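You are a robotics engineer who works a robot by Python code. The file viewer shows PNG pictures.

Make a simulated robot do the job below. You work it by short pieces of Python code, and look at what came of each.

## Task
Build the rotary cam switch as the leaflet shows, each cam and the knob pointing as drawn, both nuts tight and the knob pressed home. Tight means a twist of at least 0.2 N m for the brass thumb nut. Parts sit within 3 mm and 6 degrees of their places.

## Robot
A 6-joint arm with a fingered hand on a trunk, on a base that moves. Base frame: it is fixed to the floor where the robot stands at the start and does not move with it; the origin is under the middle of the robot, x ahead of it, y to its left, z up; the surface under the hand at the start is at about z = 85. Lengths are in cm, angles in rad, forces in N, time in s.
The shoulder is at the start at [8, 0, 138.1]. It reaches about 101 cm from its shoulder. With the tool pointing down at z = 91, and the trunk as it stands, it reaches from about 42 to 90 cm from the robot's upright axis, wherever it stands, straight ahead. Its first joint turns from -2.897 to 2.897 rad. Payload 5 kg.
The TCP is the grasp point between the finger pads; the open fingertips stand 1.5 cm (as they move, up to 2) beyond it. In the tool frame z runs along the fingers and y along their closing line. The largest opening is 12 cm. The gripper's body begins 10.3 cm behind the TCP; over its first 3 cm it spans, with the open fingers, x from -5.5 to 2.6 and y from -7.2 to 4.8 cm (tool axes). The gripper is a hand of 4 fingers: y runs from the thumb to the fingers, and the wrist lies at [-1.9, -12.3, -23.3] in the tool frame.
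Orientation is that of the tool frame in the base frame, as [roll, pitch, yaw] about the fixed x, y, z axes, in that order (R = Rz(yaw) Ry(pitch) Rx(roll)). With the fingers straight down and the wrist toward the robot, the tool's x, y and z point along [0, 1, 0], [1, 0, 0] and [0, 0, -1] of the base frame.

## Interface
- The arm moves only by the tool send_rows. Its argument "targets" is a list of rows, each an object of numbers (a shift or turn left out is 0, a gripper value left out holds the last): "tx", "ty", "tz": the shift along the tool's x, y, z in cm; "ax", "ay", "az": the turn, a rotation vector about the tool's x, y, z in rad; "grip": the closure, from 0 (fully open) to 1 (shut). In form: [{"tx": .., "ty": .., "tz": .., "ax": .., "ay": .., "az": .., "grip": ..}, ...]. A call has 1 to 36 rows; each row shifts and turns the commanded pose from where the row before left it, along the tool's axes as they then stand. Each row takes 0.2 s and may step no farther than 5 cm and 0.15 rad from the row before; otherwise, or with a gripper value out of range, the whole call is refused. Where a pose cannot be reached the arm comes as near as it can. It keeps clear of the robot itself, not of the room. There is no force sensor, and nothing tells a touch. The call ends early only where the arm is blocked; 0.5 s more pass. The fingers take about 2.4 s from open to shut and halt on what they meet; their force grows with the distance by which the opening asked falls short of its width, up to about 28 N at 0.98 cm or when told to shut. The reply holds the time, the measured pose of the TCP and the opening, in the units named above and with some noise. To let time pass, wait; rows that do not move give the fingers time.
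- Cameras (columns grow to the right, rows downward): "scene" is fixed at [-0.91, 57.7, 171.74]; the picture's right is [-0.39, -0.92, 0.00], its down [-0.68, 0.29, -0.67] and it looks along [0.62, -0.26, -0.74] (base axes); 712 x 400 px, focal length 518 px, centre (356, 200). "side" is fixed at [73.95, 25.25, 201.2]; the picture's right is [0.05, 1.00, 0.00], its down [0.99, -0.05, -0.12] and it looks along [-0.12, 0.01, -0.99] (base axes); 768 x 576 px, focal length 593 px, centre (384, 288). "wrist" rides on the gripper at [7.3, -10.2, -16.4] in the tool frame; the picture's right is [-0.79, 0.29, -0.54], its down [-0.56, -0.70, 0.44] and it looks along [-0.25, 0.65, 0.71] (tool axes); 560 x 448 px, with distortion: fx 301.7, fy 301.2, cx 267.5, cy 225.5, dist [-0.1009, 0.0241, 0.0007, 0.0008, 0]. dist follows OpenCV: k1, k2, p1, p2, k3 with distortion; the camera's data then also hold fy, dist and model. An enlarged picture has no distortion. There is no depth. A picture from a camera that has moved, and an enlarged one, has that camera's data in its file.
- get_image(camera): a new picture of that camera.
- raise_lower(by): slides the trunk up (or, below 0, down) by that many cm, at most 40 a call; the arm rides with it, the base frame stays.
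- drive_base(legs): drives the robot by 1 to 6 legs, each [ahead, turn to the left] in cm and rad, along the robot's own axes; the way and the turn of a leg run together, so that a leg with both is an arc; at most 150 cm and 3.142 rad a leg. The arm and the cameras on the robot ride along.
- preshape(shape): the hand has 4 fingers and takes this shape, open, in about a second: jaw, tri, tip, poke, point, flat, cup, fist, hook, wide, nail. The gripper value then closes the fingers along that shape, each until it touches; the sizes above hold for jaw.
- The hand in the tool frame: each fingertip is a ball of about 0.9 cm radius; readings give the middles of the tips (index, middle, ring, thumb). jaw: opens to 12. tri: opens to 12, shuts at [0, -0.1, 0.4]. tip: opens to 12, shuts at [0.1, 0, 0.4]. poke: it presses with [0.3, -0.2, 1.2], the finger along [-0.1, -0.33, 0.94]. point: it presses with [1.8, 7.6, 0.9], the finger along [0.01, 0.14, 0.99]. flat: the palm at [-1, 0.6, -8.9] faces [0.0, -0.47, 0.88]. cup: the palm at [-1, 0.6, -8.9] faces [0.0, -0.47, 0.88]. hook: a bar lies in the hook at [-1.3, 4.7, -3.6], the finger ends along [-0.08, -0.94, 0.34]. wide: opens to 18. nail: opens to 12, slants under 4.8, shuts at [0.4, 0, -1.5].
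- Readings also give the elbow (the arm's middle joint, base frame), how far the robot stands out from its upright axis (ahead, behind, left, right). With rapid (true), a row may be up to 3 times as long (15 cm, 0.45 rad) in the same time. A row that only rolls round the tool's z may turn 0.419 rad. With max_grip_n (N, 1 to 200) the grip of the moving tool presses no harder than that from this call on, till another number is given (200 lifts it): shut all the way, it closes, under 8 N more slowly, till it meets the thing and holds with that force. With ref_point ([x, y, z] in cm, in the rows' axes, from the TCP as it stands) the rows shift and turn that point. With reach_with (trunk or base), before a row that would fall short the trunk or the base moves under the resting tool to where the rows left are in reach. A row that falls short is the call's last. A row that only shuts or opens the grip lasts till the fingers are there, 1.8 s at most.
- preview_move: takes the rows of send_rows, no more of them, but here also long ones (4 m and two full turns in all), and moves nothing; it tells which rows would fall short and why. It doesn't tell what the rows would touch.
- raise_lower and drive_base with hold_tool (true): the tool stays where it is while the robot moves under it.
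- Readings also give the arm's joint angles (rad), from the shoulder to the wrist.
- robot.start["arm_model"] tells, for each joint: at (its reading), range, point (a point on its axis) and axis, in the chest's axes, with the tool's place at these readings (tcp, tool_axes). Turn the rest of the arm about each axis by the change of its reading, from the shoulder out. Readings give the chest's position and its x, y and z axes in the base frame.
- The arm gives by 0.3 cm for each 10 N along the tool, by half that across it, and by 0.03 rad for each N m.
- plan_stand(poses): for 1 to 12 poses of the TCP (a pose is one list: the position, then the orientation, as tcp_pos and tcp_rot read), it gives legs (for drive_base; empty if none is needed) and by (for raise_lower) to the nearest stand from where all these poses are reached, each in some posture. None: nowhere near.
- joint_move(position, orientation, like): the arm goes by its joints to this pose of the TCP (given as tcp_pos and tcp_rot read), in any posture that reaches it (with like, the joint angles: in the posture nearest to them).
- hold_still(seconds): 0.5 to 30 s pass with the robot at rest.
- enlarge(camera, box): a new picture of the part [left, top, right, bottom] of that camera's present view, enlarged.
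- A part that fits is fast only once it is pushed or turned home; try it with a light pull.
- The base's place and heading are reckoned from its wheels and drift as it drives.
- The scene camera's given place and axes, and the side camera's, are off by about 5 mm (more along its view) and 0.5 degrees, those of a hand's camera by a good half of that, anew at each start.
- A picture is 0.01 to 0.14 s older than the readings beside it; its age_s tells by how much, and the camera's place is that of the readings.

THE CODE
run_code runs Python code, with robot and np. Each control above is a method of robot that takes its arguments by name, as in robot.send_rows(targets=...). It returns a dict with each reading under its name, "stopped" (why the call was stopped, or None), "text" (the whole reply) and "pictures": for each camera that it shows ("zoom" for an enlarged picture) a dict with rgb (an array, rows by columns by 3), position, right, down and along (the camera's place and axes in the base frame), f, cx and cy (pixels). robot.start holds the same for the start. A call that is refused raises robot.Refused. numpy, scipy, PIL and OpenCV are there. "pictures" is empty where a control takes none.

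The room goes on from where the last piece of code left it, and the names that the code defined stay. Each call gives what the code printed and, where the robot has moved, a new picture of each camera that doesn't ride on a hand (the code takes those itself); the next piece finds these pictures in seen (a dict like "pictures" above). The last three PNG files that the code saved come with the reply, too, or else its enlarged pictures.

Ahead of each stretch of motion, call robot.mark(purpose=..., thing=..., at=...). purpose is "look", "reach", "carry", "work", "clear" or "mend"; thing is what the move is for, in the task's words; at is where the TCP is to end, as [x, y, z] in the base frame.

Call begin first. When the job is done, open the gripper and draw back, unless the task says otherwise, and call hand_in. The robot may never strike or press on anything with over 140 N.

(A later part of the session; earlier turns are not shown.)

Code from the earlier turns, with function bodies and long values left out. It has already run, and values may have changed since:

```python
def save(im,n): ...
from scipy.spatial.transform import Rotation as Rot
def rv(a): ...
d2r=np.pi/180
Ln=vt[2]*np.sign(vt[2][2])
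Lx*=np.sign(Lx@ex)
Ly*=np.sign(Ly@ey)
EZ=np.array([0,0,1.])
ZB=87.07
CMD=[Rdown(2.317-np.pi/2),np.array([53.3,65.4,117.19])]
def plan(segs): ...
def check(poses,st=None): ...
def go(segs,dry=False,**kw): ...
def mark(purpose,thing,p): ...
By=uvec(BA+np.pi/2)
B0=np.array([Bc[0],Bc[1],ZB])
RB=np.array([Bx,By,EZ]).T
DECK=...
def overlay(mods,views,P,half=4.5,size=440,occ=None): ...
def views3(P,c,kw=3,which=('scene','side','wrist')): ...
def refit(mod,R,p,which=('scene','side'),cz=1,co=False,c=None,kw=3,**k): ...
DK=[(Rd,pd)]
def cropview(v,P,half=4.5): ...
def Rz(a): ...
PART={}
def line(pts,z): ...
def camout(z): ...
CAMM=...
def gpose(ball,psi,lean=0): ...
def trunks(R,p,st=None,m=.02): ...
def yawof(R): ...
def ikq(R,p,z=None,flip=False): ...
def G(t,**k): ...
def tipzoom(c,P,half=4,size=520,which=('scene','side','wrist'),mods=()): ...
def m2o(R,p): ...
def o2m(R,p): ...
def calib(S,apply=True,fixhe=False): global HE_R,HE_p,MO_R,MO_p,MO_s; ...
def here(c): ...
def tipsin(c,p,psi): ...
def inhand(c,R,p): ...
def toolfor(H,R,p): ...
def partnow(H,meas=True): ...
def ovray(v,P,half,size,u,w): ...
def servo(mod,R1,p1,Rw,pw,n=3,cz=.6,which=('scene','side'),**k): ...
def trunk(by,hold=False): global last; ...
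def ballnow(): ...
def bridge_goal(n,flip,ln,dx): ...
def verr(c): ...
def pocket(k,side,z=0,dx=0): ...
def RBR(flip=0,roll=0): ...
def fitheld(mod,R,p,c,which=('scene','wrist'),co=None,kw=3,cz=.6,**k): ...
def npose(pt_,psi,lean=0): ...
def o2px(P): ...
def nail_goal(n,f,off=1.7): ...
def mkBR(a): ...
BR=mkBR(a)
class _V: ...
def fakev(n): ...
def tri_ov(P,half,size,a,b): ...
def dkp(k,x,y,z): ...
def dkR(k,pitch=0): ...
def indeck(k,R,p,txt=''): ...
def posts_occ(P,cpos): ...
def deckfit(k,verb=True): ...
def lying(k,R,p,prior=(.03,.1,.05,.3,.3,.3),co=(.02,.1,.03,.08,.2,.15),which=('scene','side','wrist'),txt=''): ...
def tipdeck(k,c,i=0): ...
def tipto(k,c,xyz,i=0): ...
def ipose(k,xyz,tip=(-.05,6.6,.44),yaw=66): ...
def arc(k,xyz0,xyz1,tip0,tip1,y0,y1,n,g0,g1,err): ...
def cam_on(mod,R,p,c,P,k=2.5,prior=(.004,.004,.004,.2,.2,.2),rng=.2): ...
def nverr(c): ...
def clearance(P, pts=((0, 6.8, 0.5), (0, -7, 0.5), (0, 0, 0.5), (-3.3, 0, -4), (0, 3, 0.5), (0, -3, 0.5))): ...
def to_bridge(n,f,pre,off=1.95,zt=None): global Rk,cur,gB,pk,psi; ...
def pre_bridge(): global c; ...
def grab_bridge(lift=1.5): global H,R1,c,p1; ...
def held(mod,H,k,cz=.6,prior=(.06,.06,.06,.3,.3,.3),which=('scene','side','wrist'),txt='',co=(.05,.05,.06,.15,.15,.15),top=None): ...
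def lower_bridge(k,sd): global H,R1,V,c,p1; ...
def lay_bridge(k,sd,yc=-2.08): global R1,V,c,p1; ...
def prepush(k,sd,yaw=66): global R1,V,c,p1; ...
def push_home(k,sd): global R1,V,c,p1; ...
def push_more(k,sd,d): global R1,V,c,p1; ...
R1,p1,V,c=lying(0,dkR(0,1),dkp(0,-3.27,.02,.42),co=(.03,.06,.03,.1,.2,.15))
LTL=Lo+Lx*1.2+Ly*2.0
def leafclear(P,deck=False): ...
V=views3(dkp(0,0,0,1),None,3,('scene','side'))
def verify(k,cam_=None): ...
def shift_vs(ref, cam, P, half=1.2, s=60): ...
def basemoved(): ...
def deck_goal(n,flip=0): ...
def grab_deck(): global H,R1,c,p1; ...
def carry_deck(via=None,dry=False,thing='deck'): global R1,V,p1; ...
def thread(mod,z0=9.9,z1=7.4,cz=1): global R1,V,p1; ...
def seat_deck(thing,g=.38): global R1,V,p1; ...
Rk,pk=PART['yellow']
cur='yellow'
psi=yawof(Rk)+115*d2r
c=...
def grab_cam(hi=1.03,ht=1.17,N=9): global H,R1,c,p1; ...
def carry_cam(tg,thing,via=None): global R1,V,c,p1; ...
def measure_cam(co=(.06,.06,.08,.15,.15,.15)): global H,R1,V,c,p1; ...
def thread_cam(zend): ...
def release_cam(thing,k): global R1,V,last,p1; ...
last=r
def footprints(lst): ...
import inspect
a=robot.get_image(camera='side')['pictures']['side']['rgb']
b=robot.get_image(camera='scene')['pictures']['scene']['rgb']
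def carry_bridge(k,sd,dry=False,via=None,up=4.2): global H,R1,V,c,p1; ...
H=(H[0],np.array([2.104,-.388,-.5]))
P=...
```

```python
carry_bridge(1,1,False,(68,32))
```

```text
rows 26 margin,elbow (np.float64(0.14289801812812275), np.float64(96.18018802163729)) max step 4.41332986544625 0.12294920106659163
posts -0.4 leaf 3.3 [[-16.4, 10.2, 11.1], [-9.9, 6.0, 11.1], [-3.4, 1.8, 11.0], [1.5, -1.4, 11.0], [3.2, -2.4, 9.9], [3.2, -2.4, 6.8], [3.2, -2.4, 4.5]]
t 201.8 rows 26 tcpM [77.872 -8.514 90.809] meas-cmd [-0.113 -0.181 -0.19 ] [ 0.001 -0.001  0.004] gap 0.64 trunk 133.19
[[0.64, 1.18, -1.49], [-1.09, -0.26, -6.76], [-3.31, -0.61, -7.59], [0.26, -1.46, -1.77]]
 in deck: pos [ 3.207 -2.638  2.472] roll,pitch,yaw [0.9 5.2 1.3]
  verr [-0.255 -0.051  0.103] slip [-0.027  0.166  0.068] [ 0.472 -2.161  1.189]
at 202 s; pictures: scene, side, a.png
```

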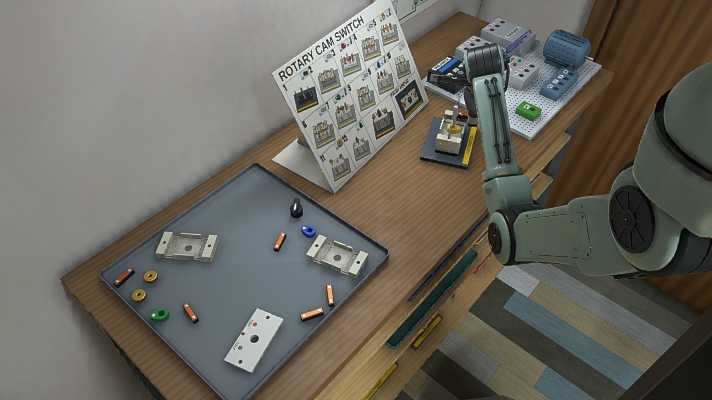

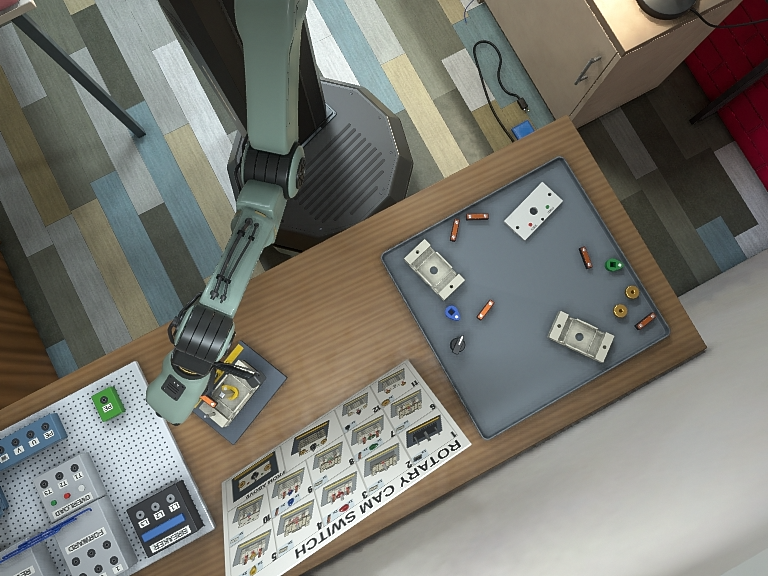

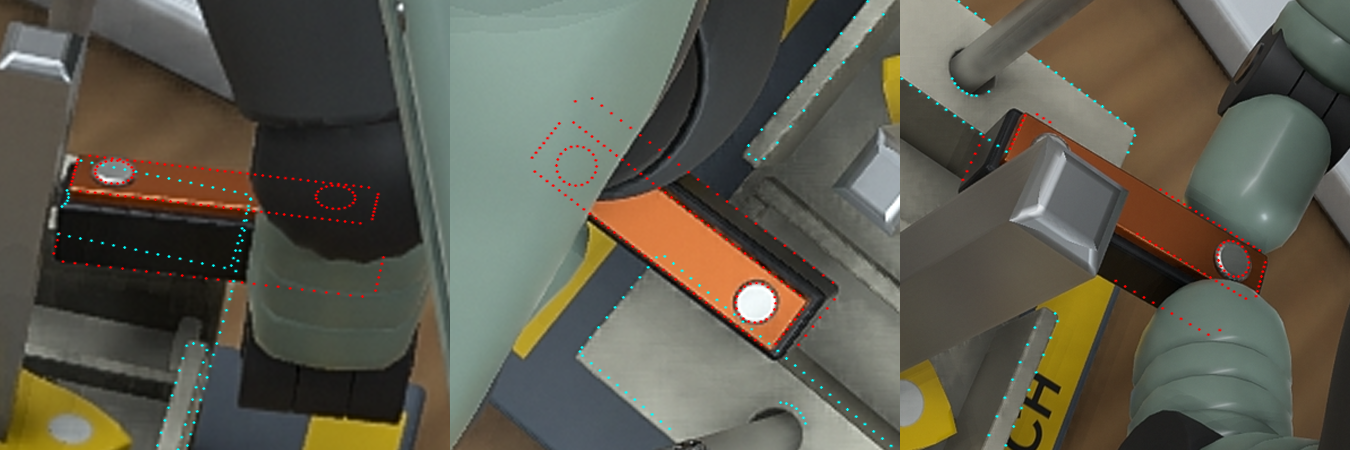

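```python
lower_bridge(1,1)
```

```text
t 203.1 rows 5 tcpM [78.228 -8.136 89.647] meas-cmd [-0.021 -0.064 -0.13 ] [ 0.005 -0.     0.002] gap 0.6 trunk 133.19
 in deck: pos [ 3.344 -2.217  1.171] roll,pitch,yaw [ 2.1  8.7 -0.6]
  verr [-0.196 -0.006  0.127] slip [-0.026  0.051  0.026] [ 2.215  1.337 -0.562]
at 203 s; pictures: scene, side, a.png
```

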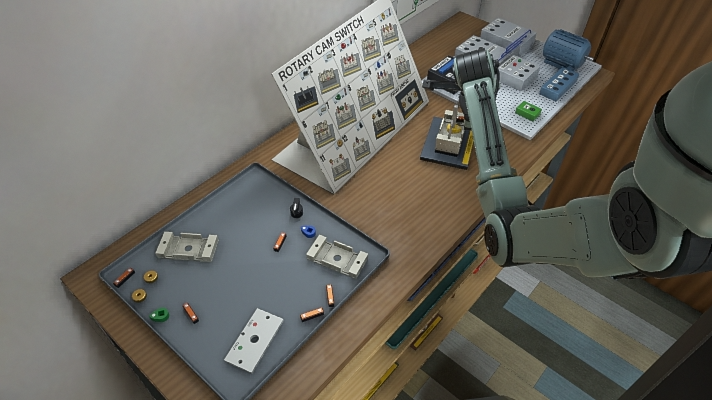

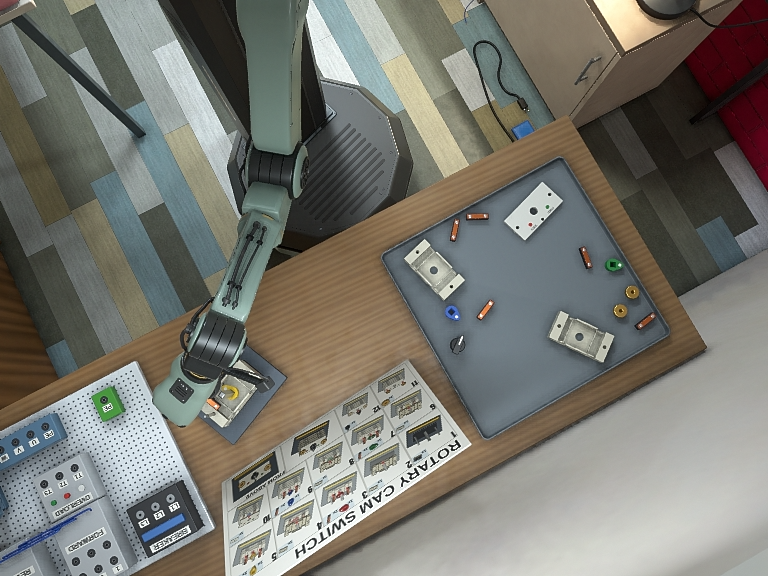

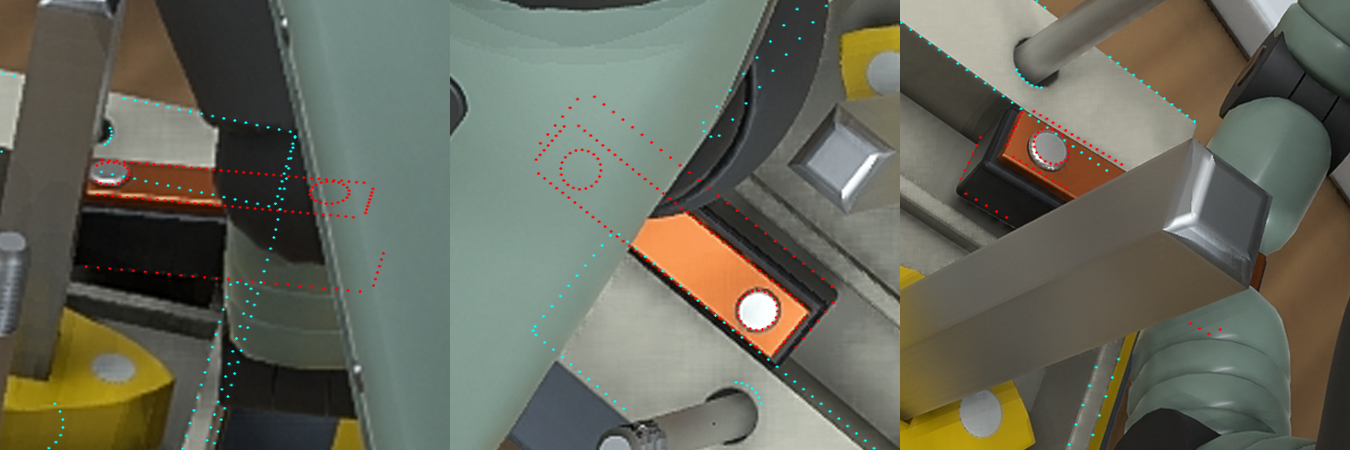

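```python
lay_bridge(1,1,-2.17)
```

```text
deck in base frame: pos [ 0.054 -0.019  1.785] rpy deg [ 0.04 -0.02 -0.4 ]
 in deck: pos [ 3.25  -2.212  1.188] roll,pitch,yaw [ 2.1  8.7 -0.7]
t 203.9 rows 2 tcpM [78.398 -8.082 89.327] meas-cmd [ 0.062 -0.007 -0.003] [0.001 0.002 0.   ] gap 0.6 trunk 133.19
t 205.4 rows 1 tcpM [78.408 -8.082 89.327] meas-cmd [ 0.072 -0.007 -0.003] [0.001 0.002 0.   ] gap 2.28 trunk 133.19
deck in base frame: pos [0.052 0.03  1.796] rpy deg [-0.1  -0.07  0.15]
 in deck: pos [ 3.142 -1.327  0.859] roll,pitch,yaw [ 3.  16.2 -2.1]
at 211 s; pictures: scene, side, a.png
```

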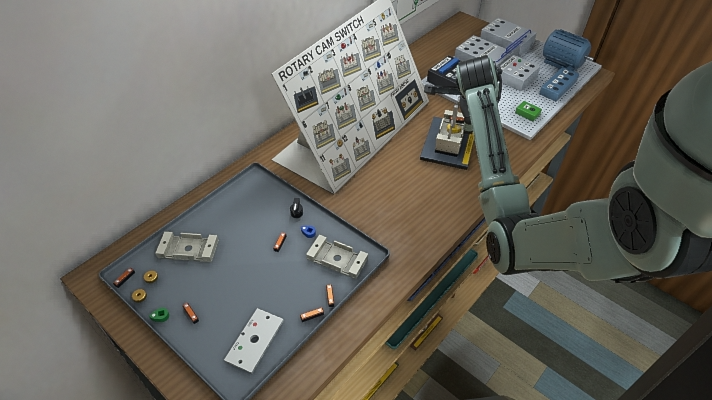

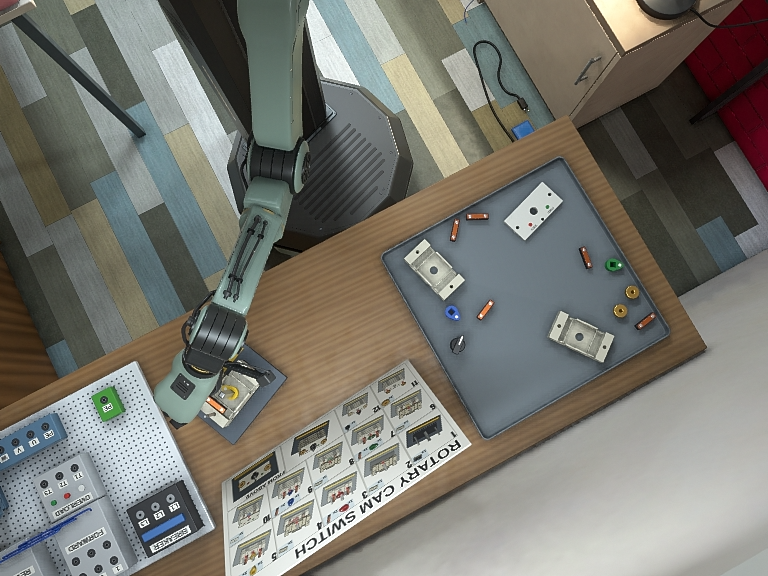

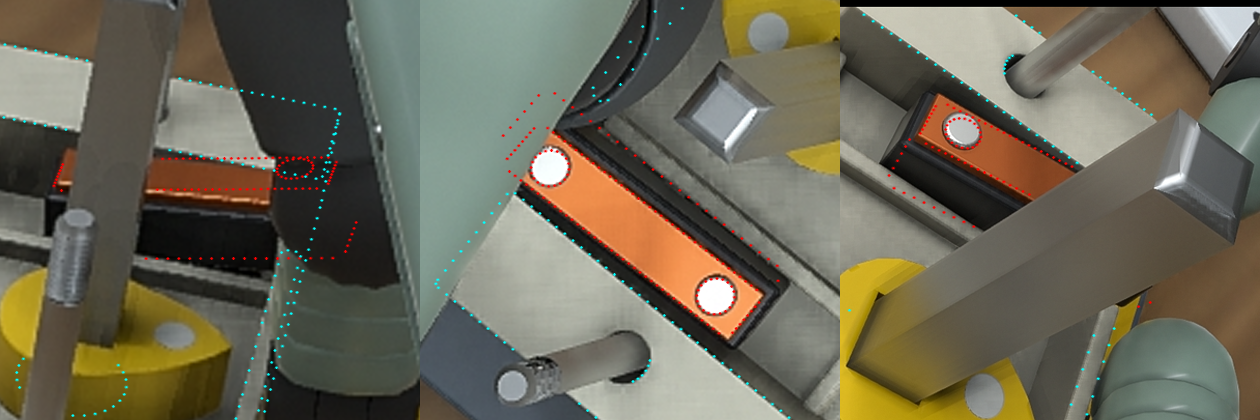

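```python
R1,p1,V,c=lying(1,dkR(1,8),dkp(1,3.27,-1.3,.7),co=(.03,.06,.03,.1,.15,.1))
save(overlay([(BR,R1,p1),(DECK,*DK[1])],V,p1+EZ*.6,3.2,420,occ=posts_occ),'a.png')
```

```text
in deck: pos [ 3.259 -0.946  0.65 ] roll,pitch,yaw [-0.1  6.1  0.2]
at 213 s; pictures: a.png
```

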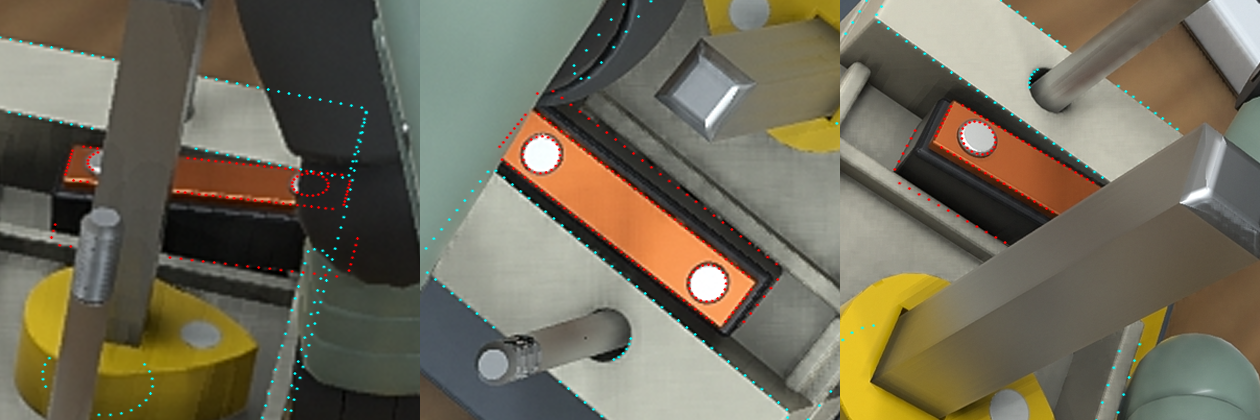

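```python
prepush(1,1)
save(tipzoom(c,dkp(1,3.2,-3.5,1.3),half=4,size=450,mods=[(BR,R1,p1)]),'a.png')
```

```text
[np.float64(-4.9), np.float64(-6.1), np.float64(-6.9), np.float64(-7.6), np.float64(-8.0), np.float64(-8.3), np.float64(-8.5), np.float64(-8.7), np.float64(-9.0), np.float64(-9.2), np.float64(-9.5), np.float64(-9.8), np.float64(-10.1), np.float64(-10.1)]
[np.float64(-4.9), np.float64(-6.1), np.float64(-6.9), np.float64(-7.6), np.float64(-7.9), np.float64(-7.8), np.float64(-7.5), np.float64(-7.1), np.float64(-6.6), np.float64(-6.1), np.float64(-5.8), np.float64(-5.8), np.float64(-5.8), np.float64(-5.8)]
t 216.1 rows 14 tcpM [ 70.807 -11.932  90.568] meas-cmd [ 0.007 -0.004 -0.102] [ 0.002 -0.003 -0.004] gap 11.16 trunk 133.19
[[0.02, 6.49, 0.47], [-1.06, -0.41, -5.59], [-3.34, -0.79, -6.46], [0.01, -6.74, 0.32]]
 in deck: pos [ 3.274 -0.928  0.653] roll,pitch,yaw [-0.9  6.3  0.3]
[ 2.948 -6.26   1.411] [-0.107 -0.095  0.059]
at 216 s; pictures: scene, side, a.png
```

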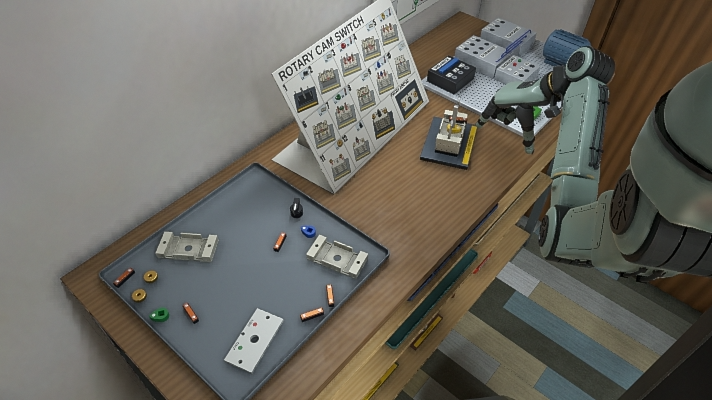

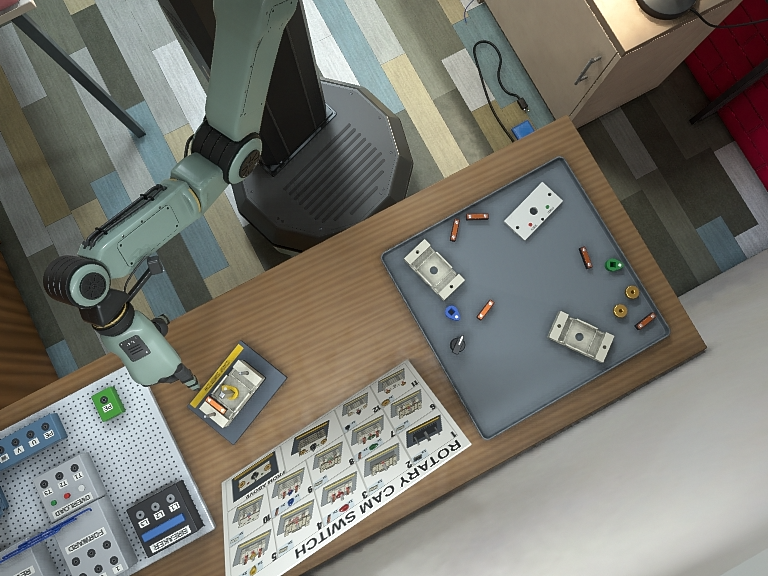

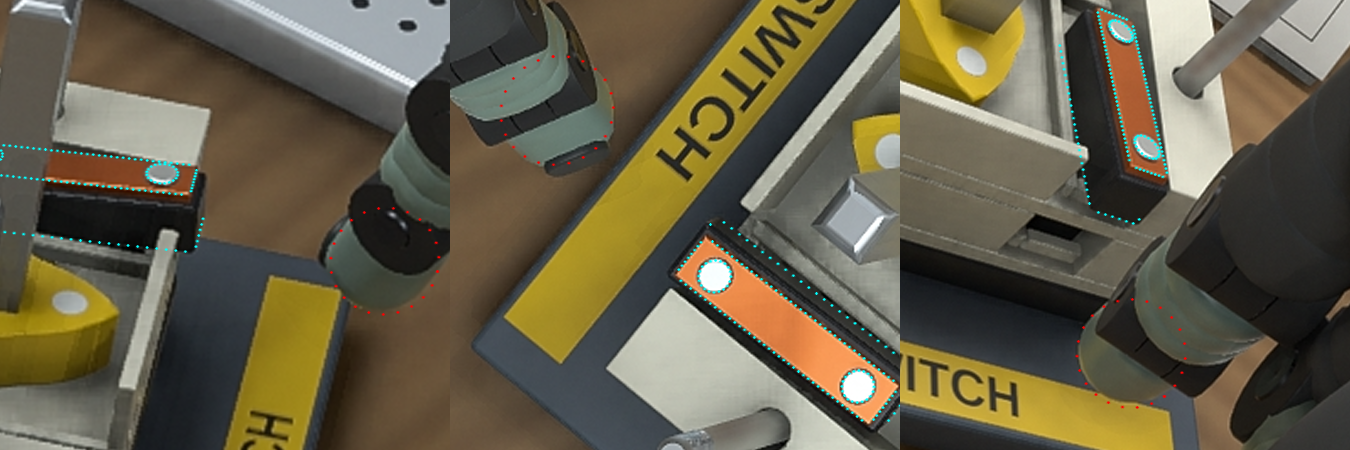

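```python
r=robot.get_image(camera='wrist');print({k:v for k,v in r.items() if k not in('pictures','text')})
if 'fingertips' in r:last=r
push_home(1,1)
```

```text
{'stopped': None, 'taken': ''}
t 217.8 rows 7 tcpM [72.759 -9.69  90.754] meas-cmd [-0.061 -0.047 -0.105] [ 0.001 -0.002 -0.007] gap 11.61 trunk 133.19
deck in base frame: pos [0.052 0.049 1.795] rpy deg [-0.04 -0.04  0.41]
 in deck: pos [3.284 0.055 0.41 ] roll,pitch,yaw [-1.1  0.1 -0.1]
[ 2.919 -3.248  1.747] [-0.098 -0.075  0.145] [0.04, 6.45, 0.4]
at 218 s; pictures: scene, side, a.png
```

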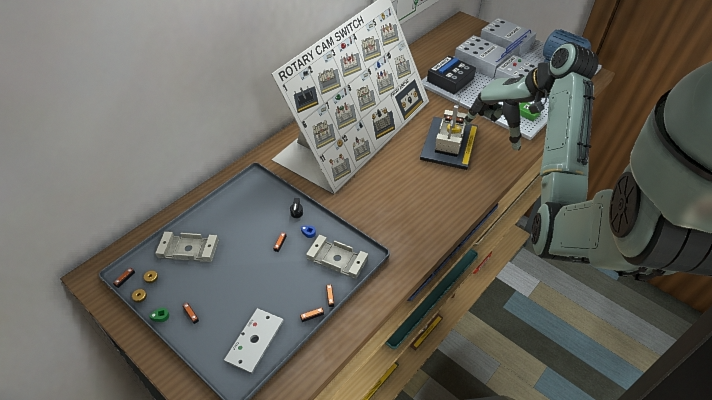

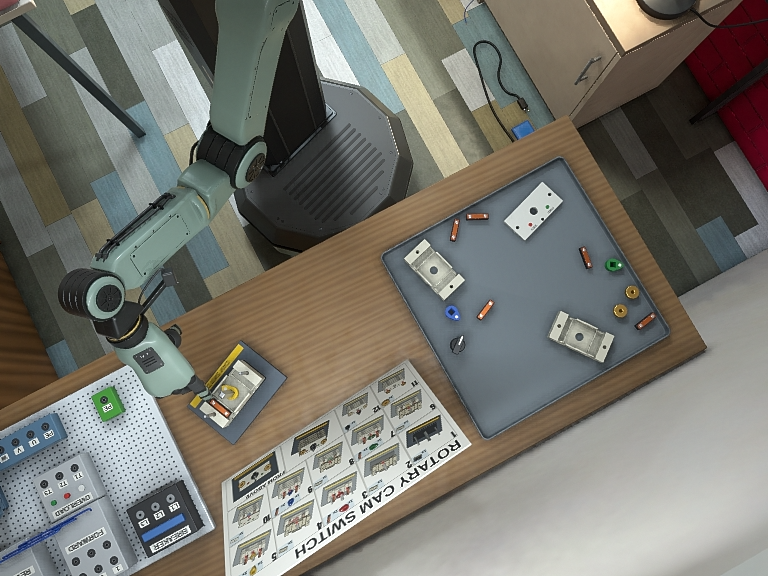

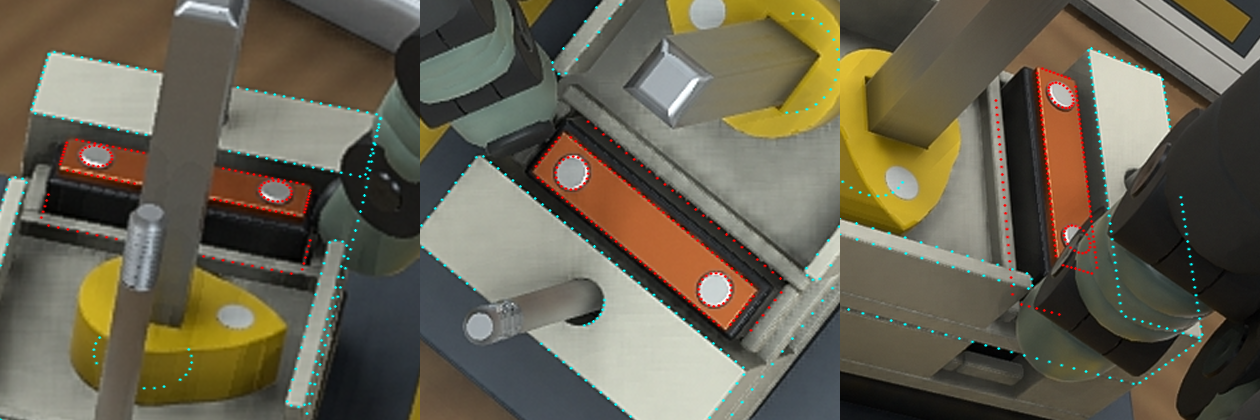

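```python
footprints([('B4',1,1.85,0),('B2',1,1.9,0),('B7',1,1.9,0),('B8',1,1.9,0),('B1',1,1.9,0)])
for n in('B1','B2','B4','B7','B8'):
    for f in(0,1):
        g,ps,R,p=nail_goal(n,f,1.9);print(n,f,round(ps/d2r),trunks(*npose(g,ps)))
```

```text
B1 0 -1 (126, 156)
B1 1 179 (149, 156)
B2 0 -105 (155, 156)
B2 1 75 (123, 156)
B4 0 -131 None
B4 1 49 (112, 156)
B7 0 -75 (132, 132)
B7 1 105 (105, 150)
B8 0 -146 None
B8 1 34 (100, 138)
at 218 s; pictures: b.png
```

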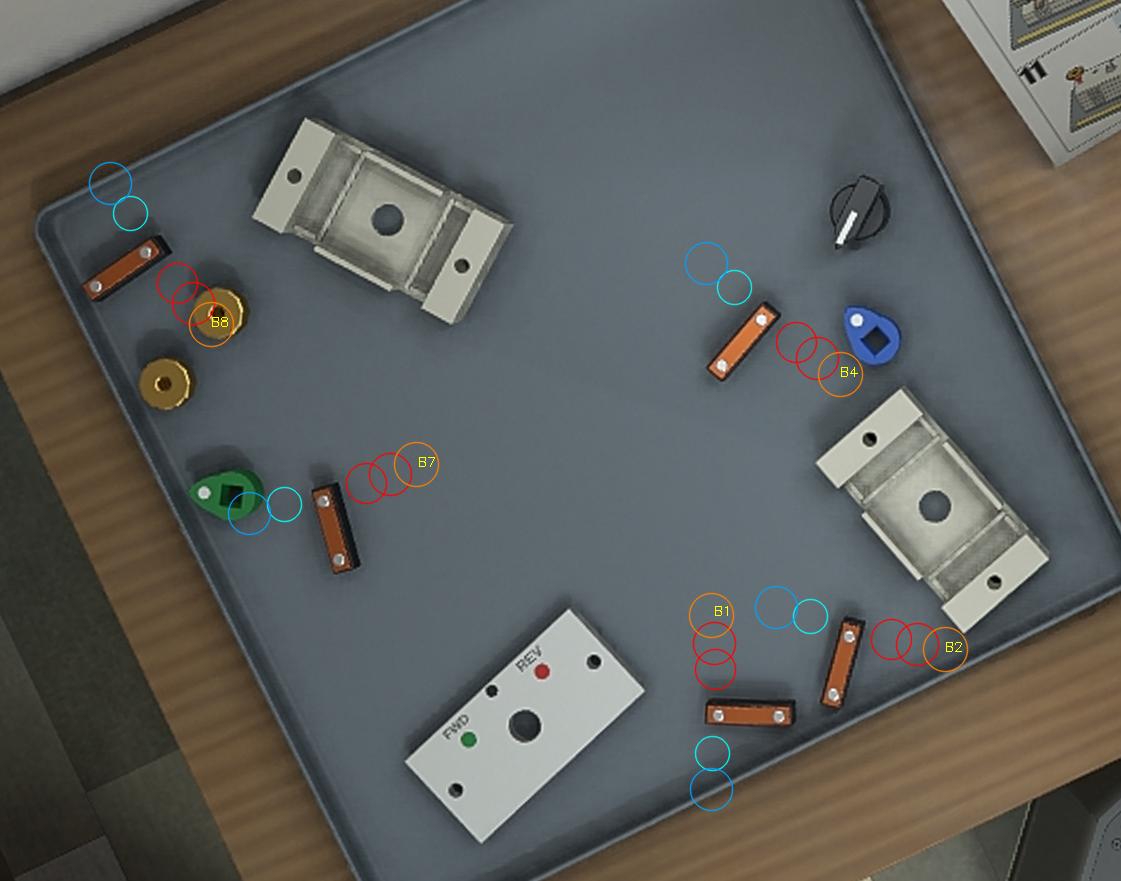

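```python
def to_bridge(n,f,pre,off=1.95,zt=None,dy=0,nov=None):
    global gB,psi,Rk,pk,cur,Rk0,pk0
    gB,psi,Rk,pk=nail_goal(n,f,off);cur=n;Rk0,pk0=Rk,pk
    D=Rz(dy*d2r);psi+=dy*d2r;Rk=D@Rk;pk=gB+D@(pk-gB)
    segs=pre+[G(npose(gB+EZ*(zt or 9),psi),g=.81,ramp=4,ov=(2 if nov is None else nov) if pre else 0),G(npose(gB+EZ*2.0,psi),ov=4,v=2.5)]
    P=go(segs,dry=True);print('stack clearance',stackclear(P),'leaf',leafclear(P));return segs
def stackclear(P,skip=2,verb=False):
    top=1.8*len(DK);out=[]
    for R,p,g in P[skip:]:
        Rm,pm=o2m(R,p);m=99
        for w in(max(1.5,1+6*(1-g)),6.6 if g<.3 else 2):
          for t in [(0,w,.5),(0,-w,.5),(0,0,-3.5),(-3.3,0,-4.5),(-1.2,3,-3.7),(0,max(w+1,4.5),-3),(0,-max(w,5),-3)]:
            q=RB.T@(pm+Rm@np.array(t)-B0)
            for x,h,r_ in[(-4.7,9.0,.3),(0,9.73,.7),(4.7,9.0,.3)]:
                m=min(m,np.hypot(max(np.hypot(q[0]-x,q[1])-r_,0),max(q[2]-h,0))-1.1)
            m=min(m,np.linalg.norm(np.maximum([abs(q[0])-5.6,abs(q[1])-2.8,q[2]-top],0))-1.1)
        out.append(round(m,1))
    if verb:print(out)
    return min(out)
Rc,pc=o2m(*CMD)
pre=[dict(R=Rc,p=pc-By*3.5,n=4,ramp=1.5),dict(R=Rc,p=pc-By*4.5+EZ*4,n=5,ov=2,ramp=2)]
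segs=to_bridge('B4',1,pre,off=1.85,dy=-3,zt=10,nov=4)
P=plan(segs);stackclear(P,verb=True);print([o2m(R,p)[1].round(1).tolist() for R,p,g in P])
save(np.zeros((8,8,3),'u1'),'a.png')
```

```text
rows 24 margin,elbow (np.float64(0.11884503682819592), np.float64(95.79947444112477)) max step 3.83058264104531 0.02427119333673791
stack clearance -0.4 leaf 6.0
[np.float64(1.8), np.float64(2.3), np.float64(2.5), np.float64(1.5), np.float64(0.9), np.float64(-0.4), np.float64(2.9), np.float64(4.7), np.float64(7.3), np.float64(10.6), np.float64(14.2), np.float64(17.7), np.float64(21.1), np.float64(24.6), np.float64(28.2), np.float64(31.9), np.float64(35.1), np.float64(37.1), np.float64(38.3), np.float64(38.6), np.float64(38.5), np.float64(38.5)]
[[72.5, -10.0, 90.9], [71.7, -11.0, 90.9], [70.8, -12.0, 91.2], [70.3, -12.1, 92.2], [70.0, -10.9, 93.5], [69.7, -8.7, 94.5], [69.4, -5.4, 94.8], [69.2, -1.5, 94.8], [69.0, 2.3, 94.8], [68.8, 6.1, 94.8], [68.5, 10.0, 94.8], [68.3, 13.8, 94.8], [68.1, 17.6, 94.7], [67.9, 21.4, 94.7], [67.7, 25.3, 94.7], [67.4, 29.1, 94.7], [67.2, 32.9, 94.7], [67.0, 36.8, 94.7], [66.8, 40.1, 94.2], [66.7, 42.5, 92.8], [66.6, 44.0, 90.6], [66.6, 44.4, 88.5], [66.6, 44.4, 87.1], [66.6, 44.4, 86.6]]
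at 218 s; pictures: a.png
```

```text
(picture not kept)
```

```python
pre=[dict(R=Rc,p=pc-By*3.5,n=4,ramp=1.5),dict(R=Rc,p=pc-By*5.5+EZ*7,n=6,ov=2,ramp=2)]
segs=to_bridge('B4',1,pre,off=1.85,dy=-3,zt=13,nov=4);segs[-1]['ov']=6
P=plan(segs);m=stackclear(P,verb=True);print([o2m(R,p)[1].round(1).tolist() for R,p,g in P])
if m>1.5:
    mark('clear','contact bridge',pre[0]['p']);
    mark('reach','contact bridge',npose(gB,psi)[1]);go(segs,max_grip_n=20);pre_bridge()
```

```text
rows 26 margin,elbow (np.float64(0.04445157501234309), np.float64(95.79947444112477)) max step 3.8784954895578263 0.02427119333673791
stack clearance 0.2 leaf 7.5
[np.float64(1.8), np.float64(2.9), np.float64(4.0), np.float64(4.5), np.float64(3.2), np.float64(2.0), np.float64(0.2), np.float64(3.2), np.float64(6.9), np.float64(8.7), np.float64(11.6), np.float64(14.8), np.float64(18.4), np.float64(22.0), np.float64(25.6), np.float64(29.0), np.float64(32.1), np.float64(34.8), np.float64(36.8), np.float64(38.1), np.float64(38.5), np.float64(38.5)]
[[72.5, -10.0, 90.9], [71.7, -11.0, 90.9], [70.7, -12.0, 91.3], [70.2, -12.7, 92.6], [69.8, -12.6, 94.4], [69.5, -11.5, 96.1], [69.1, -9.3, 97.4], [68.9, -6.0, 97.8], [68.7, -2.1, 97.8], [68.5, 1.7, 97.8], [68.3, 5.6, 97.8], [68.2, 9.5, 97.8], [68.0, 13.4, 97.8], [67.8, 17.3, 97.7], [67.6, 21.1, 97.7], [67.4, 25.0, 97.7], [67.3, 28.9, 97.7], [67.1, 32.8, 97.2], [66.9, 36.7, 95.7], [66.8, 40.1, 93.4], [66.6, 42.5, 90.9], [66.6, 43.9, 88.6], [66.6, 44.4, 87.1], [66.6, 44.4, 86.6]]
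at 218 s; pictures: none, as the robot has not moved
```

```python
pre=[dict(R=Rc,p=pc-By*3.5,n=4,ramp=1.5),dict(R=Rc,p=pc-By*4.5+EZ*8.6,n=7,ov=2,ramp=2,g=.6)]
segs=to_bridge('B4',1,pre,off=1.85,dy=-3,zt=14.6,nov=4);segs[-1]['ov']=7
P=plan(segs);m=stackclear(P,verb=True);print([o2m(R,p)[1].round(1).tolist() for R,p,g in P],check(P))
if m>1.5:
    mark('reach','contact bridge',npose(gB,psi)[1]);go(segs,max_grip_n=20);pre_bridge()
```

```text
rows 28 margin,elbow (np.float64(0.01700673935320607), np.float64(95.79947444112477)) max step 3.83058264104531 0.02427119333673791
stack clearance 1.9 leaf 8.6
[np.float64(1.9), np.float64(3.0), np.float64(4.0), np.float64(6.2), np.float64(6.4), np.float64(5.6), np.float64(4.4), np.float64(2.8), np.float64(4.1), np.float64(7.1), np.float64(9.9), np.float64(12.6), np.float64(15.7), np.float64(19.1), np.float64(22.7), np.float64(26.2), np.float64(29.2), np.float64(32.1), np.float64(34.8), np.float64(36.8), np.float64(38.1), np.float64(38.5), np.float64(38.5)]
[[72.5, -10.0, 90.9], [71.7, -11.0, 90.9], [70.8, -12.0, 91.3], [70.4, -12.4, 92.6], [70.3, -12.6, 94.3], [70.1, -12.3, 96.0], [69.9, -11.0, 97.7], [69.7, -8.7, 99.0], [69.4, -5.4, 99.4], [69.2, -1.5, 99.4], [69.0, 2.3, 99.4], [68.8, 6.1, 99.4], [68.5, 10.0, 99.4], [68.3, 13.8, 99.4], [68.1, 17.6, 99.3], [67.9, 21.4, 99.3], [67.7, 25.3, 99.3], [67.4, 29.1, 98.8], [67.2, 32.9, 97.5], [67.0, 36.8, 95.3], [66.8, 40.1, 93.0], [66.7, 42.5, 90.7], [66.6, 44.0, 88.5], [66.6, 44.4, 87.1], [66.6, 44.4, 86.6]] (np.float64(0.01700673935320607), np.float64(95.79947444112477))
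t 223.4 rows 25 tcpM [66.691 44.342 86.801] meas-cmd [ 0.13  -0.095  0.161] [ 0.005  0.003 -0.001] gap 2.39 trunk 133.19
B4pre 7 err px 0.17 tool(vision)-cmd [ 0.119 -0.008  0.174] [0.002 0.004 0.   ]
tips rel [-1.787  2.169  3.263 -1.948 -2.061  3.418]
err [ 0.119 -0.008  0.174]
at 223 s; pictures: scene, side, a.png
```

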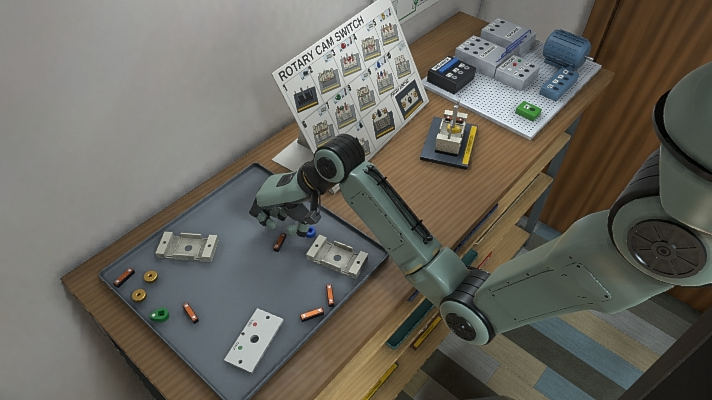

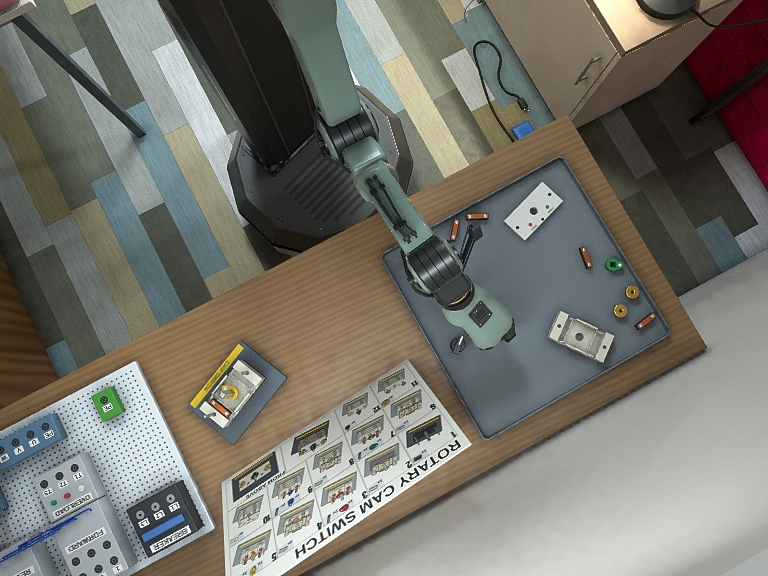

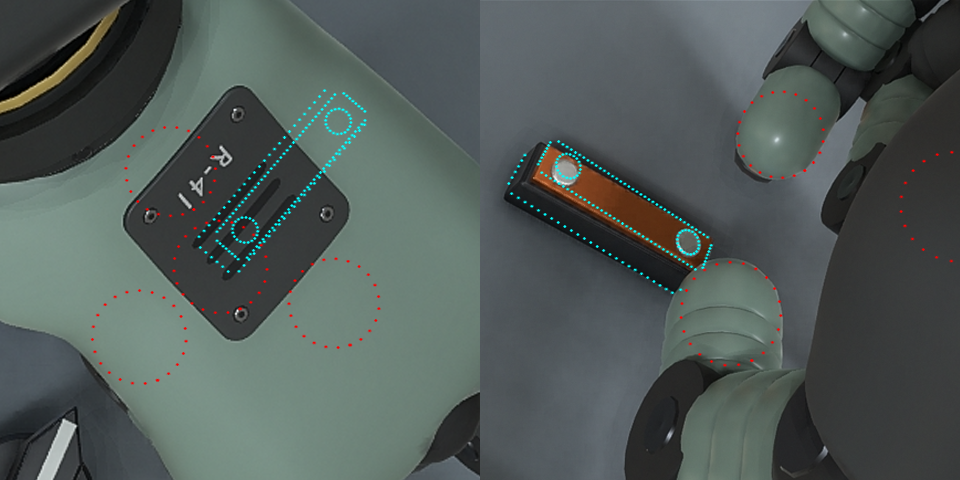

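```python
save(tipzoom(c,np.array([65,42,86.5]),half=6,size=640,which=('scene','wrist'),mods=[(CAMM,*PART['blue'])]),'a.png')
```

```text
at 223 s; pictures: a.png
```

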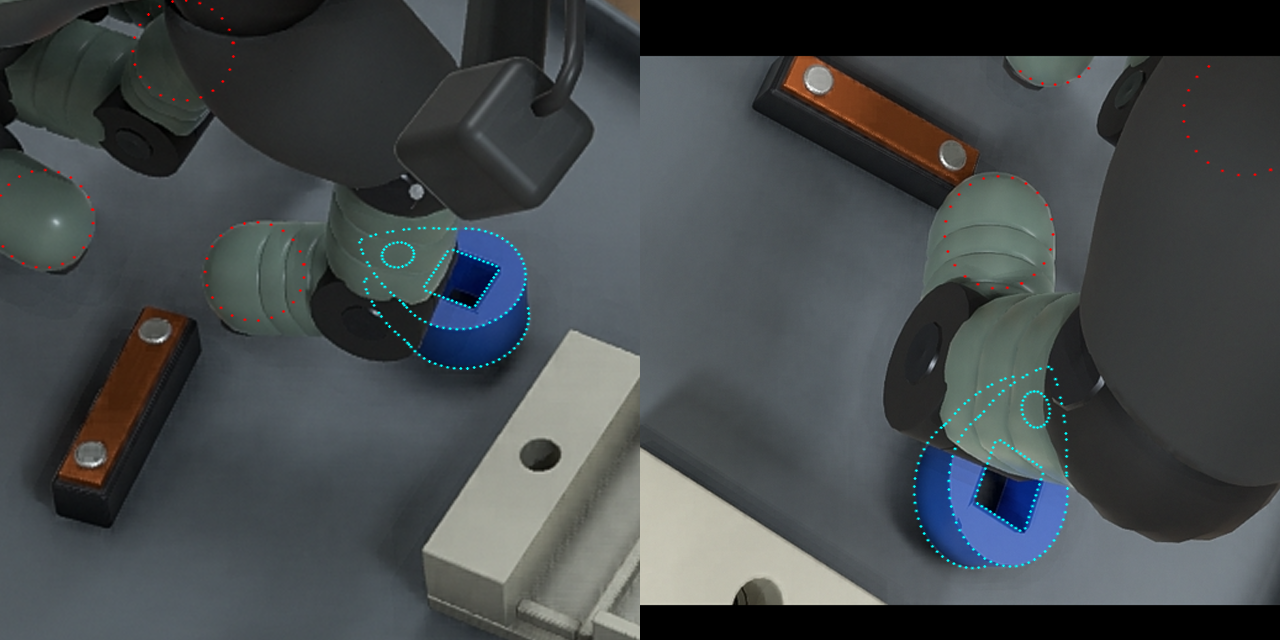

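```python
grab_bridge()
Vb=views3(PART['blue'][1]+EZ*.6,c,4,('scene',));save(overlay([(CAMM,*PART['blue'])],Vb,PART['blue'][1]+EZ*.6,4,400),'b.png')
```

```text
t 224.9 rows 5 tcpM [66.542 44.324 84.667] meas-cmd [ 0.1   -0.119  0.231] [ 0.005  0.003 -0.001] gap 2.39 trunk 133.19
t 226.2 rows 1 tcpM [66.562 44.324 84.667] meas-cmd [ 0.12  -0.119  0.231] [ 0.006  0.001 -0.001] gap 0.66 trunk 133.19
[[0.48, 1.05, -1.48], [-1.16, -0.6, -5.8], [-3.24, -0.9, -6.83], [0.35, -1.59, -1.7]]
t 227.3 rows 3 tcpM [66.509 44.481 86.12 ] meas-cmd [0.069 0.037 0.184] [ 0.006  0.001 -0.001] gap 0.6 trunk 133.19
[[0.54, 1.02, -1.53], [-1.07, -0.32, -6.68], [-3.32, -0.61, -7.63], [0.29, -1.53, -1.77]]
B4lift 5 err px 0.12 tool(vision)-cmd [0.099 0.01  0.228] [ 0.003  0.003 -0.   ]
fit n [139] med 0.24 sd [0.008 0.007 0.006 0.029 0.01  0.04 ]
[-0.32  -0.288  1.494] [0.015 2.244 3.623] H [ 2.156 -0.429 -0.411] [ 0.048 -2.497 -3.632]
at 227 s; pictures: scene, side, a.png, b.png
```

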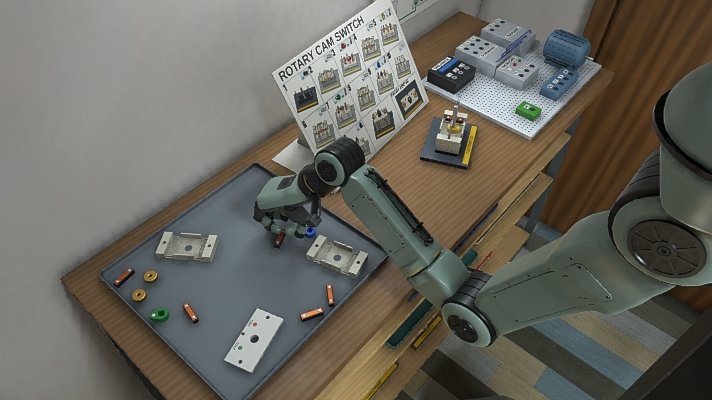

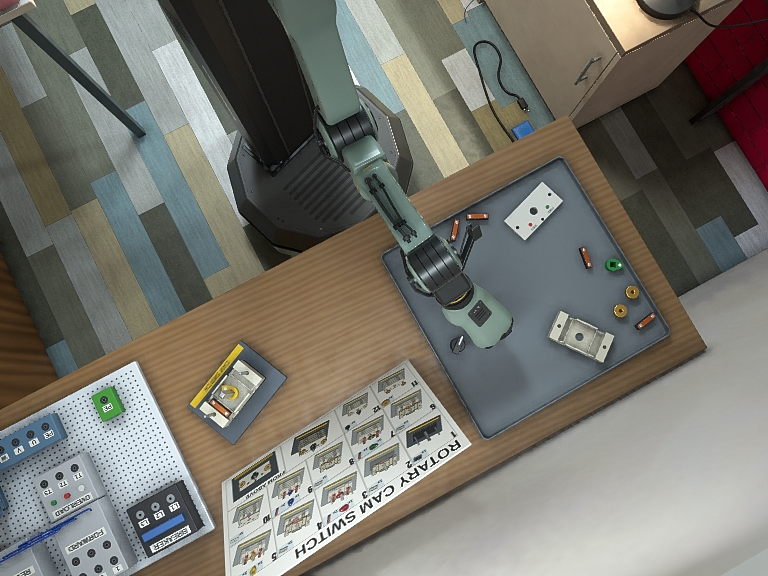

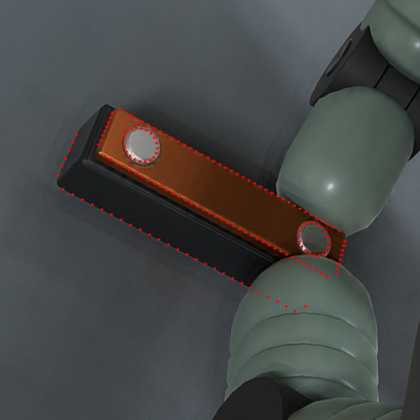

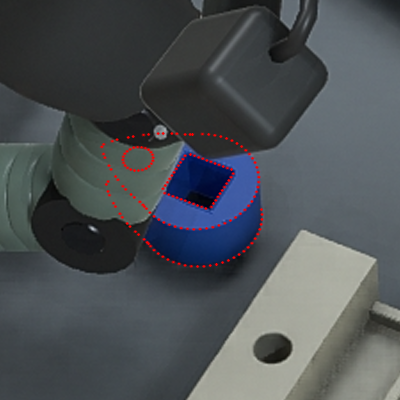

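```python
P=carry_bridge(1,-1,True);print([o2m(R,p)[1].round(1).tolist() for R,p,g in P[:10]])
if leafclear(P)>2:carry_bridge(1,-1)
```

```text
rows 24 margin,elbow (np.float64(0.1299866855966485), np.float64(95.68455195849256)) max step 4.133731598247736 0.12125310940948829
posts 0.75 leaf 4.9 [[-21.6, 11.8, 11.0], [-15.5, 7.2, 11.0], [-9.3, 2.5, 11.0], [-4.7, -1.1, 10.9], [-3.1, -2.4, 9.8], [-3.1, -2.4, 6.8], [-3.1, -2.4, 4.5]]
[[66.4, 44.4, 86.3], [66.4, 44.4, 87.3], [66.5, 44.0, 88.7], [66.7, 42.6, 89.8], [67.0, 40.2, 90.5], [67.5, 37.0, 91.5], [68.0, 33.2, 93.1], [68.5, 29.5, 94.8], [69.1, 25.7, 96.4], [69.6, 22.0, 97.4]]
rows 24 margin,elbow (np.float64(0.1299866855966485), np.float64(95.68455195849256)) max step 4.133731598247736 0.12125310940948829
posts 0.75 leaf 4.9 [[-21.6, 11.8, 11.0], [-15.5, 7.2, 11.0], [-9.3, 2.5, 11.0], [-4.7, -1.1, 10.9], [-3.1, -2.4, 9.8], [-3.1, -2.4, 6.8], [-3.1, -2.4, 4.5]]
t 232.5 rows 24 tcpM [73.242 -4.292 90.996] meas-cmd [-0.006 -0.09  -0.081] [ 0.002 -0.001 -0.004] gap 0.57 trunk 133.19
[[0.54, 1.02, -1.53], [-1.07, -0.32, -6.68], [-3.32, -0.61, -7.63], [0.27, -1.66, -1.7]]
 in deck: pos [-3.182 -2.593  2.488] roll,pitch,yaw [-0.3  7.  -0.7]
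  verr [-0.151 -0.08   0.112] slip [-0.024  0.067  0.079] [-0.353  0.026 -0.297]
at 233 s; pictures: scene, side, a.png
```

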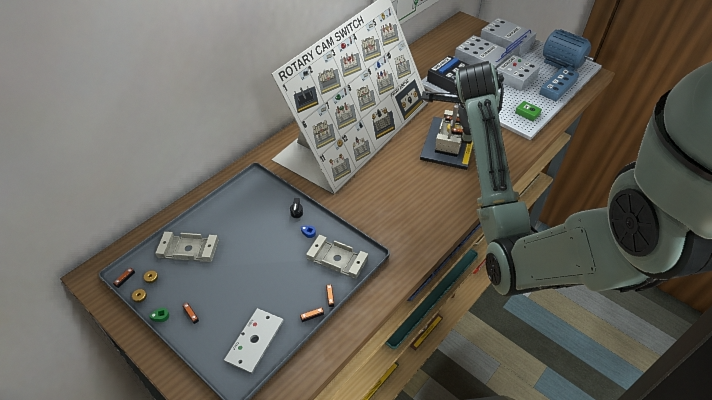

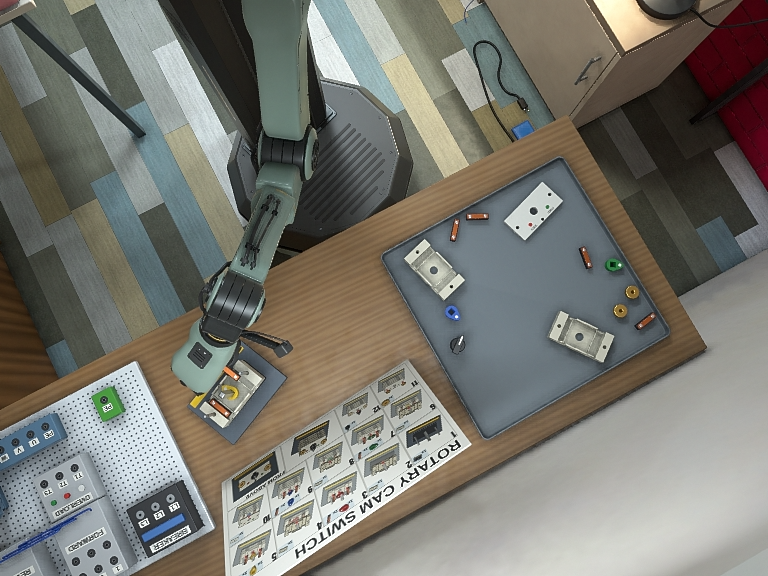

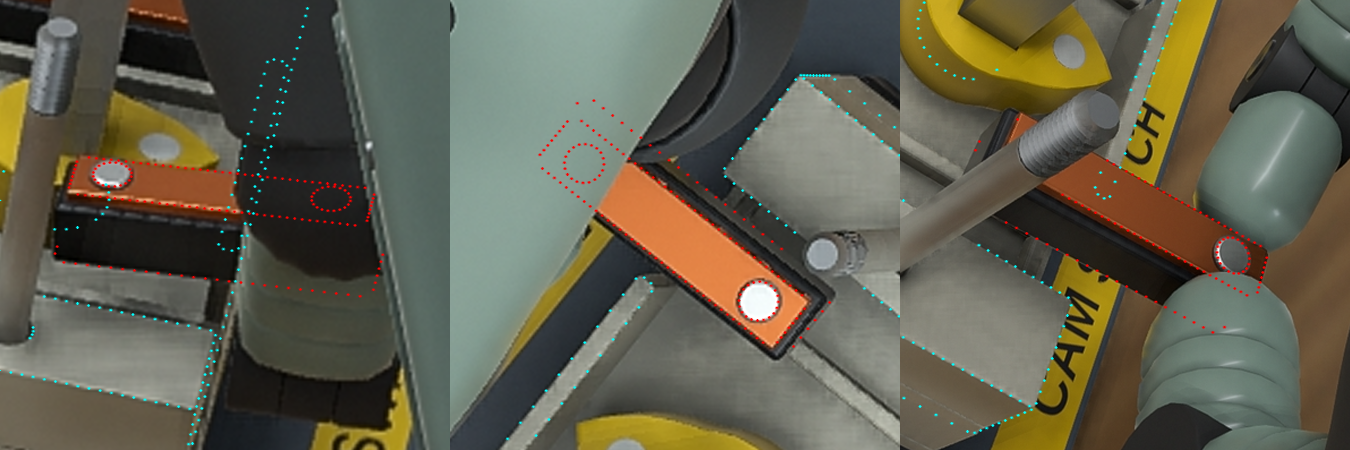

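```python
lower_bridge(1,-1)
```

```text
t 234.0 rows 5 tcpM [73.378 -3.987 89.634] meas-cmd [-0.042 -0.089 -0.142] [-0.001  0.001 -0.007] gap 0.57 trunk 133.19
 in deck: pos [-3.242 -2.174  1.183] roll,pitch,yaw [ 0.2  7.3 -0.2]
  verr [-0.089 -0.028  0.143] slip [-0.002  0.012  0.018] [ 0.102 -0.202 -0.049]
at 234 s; pictures: scene, side, a.png
```

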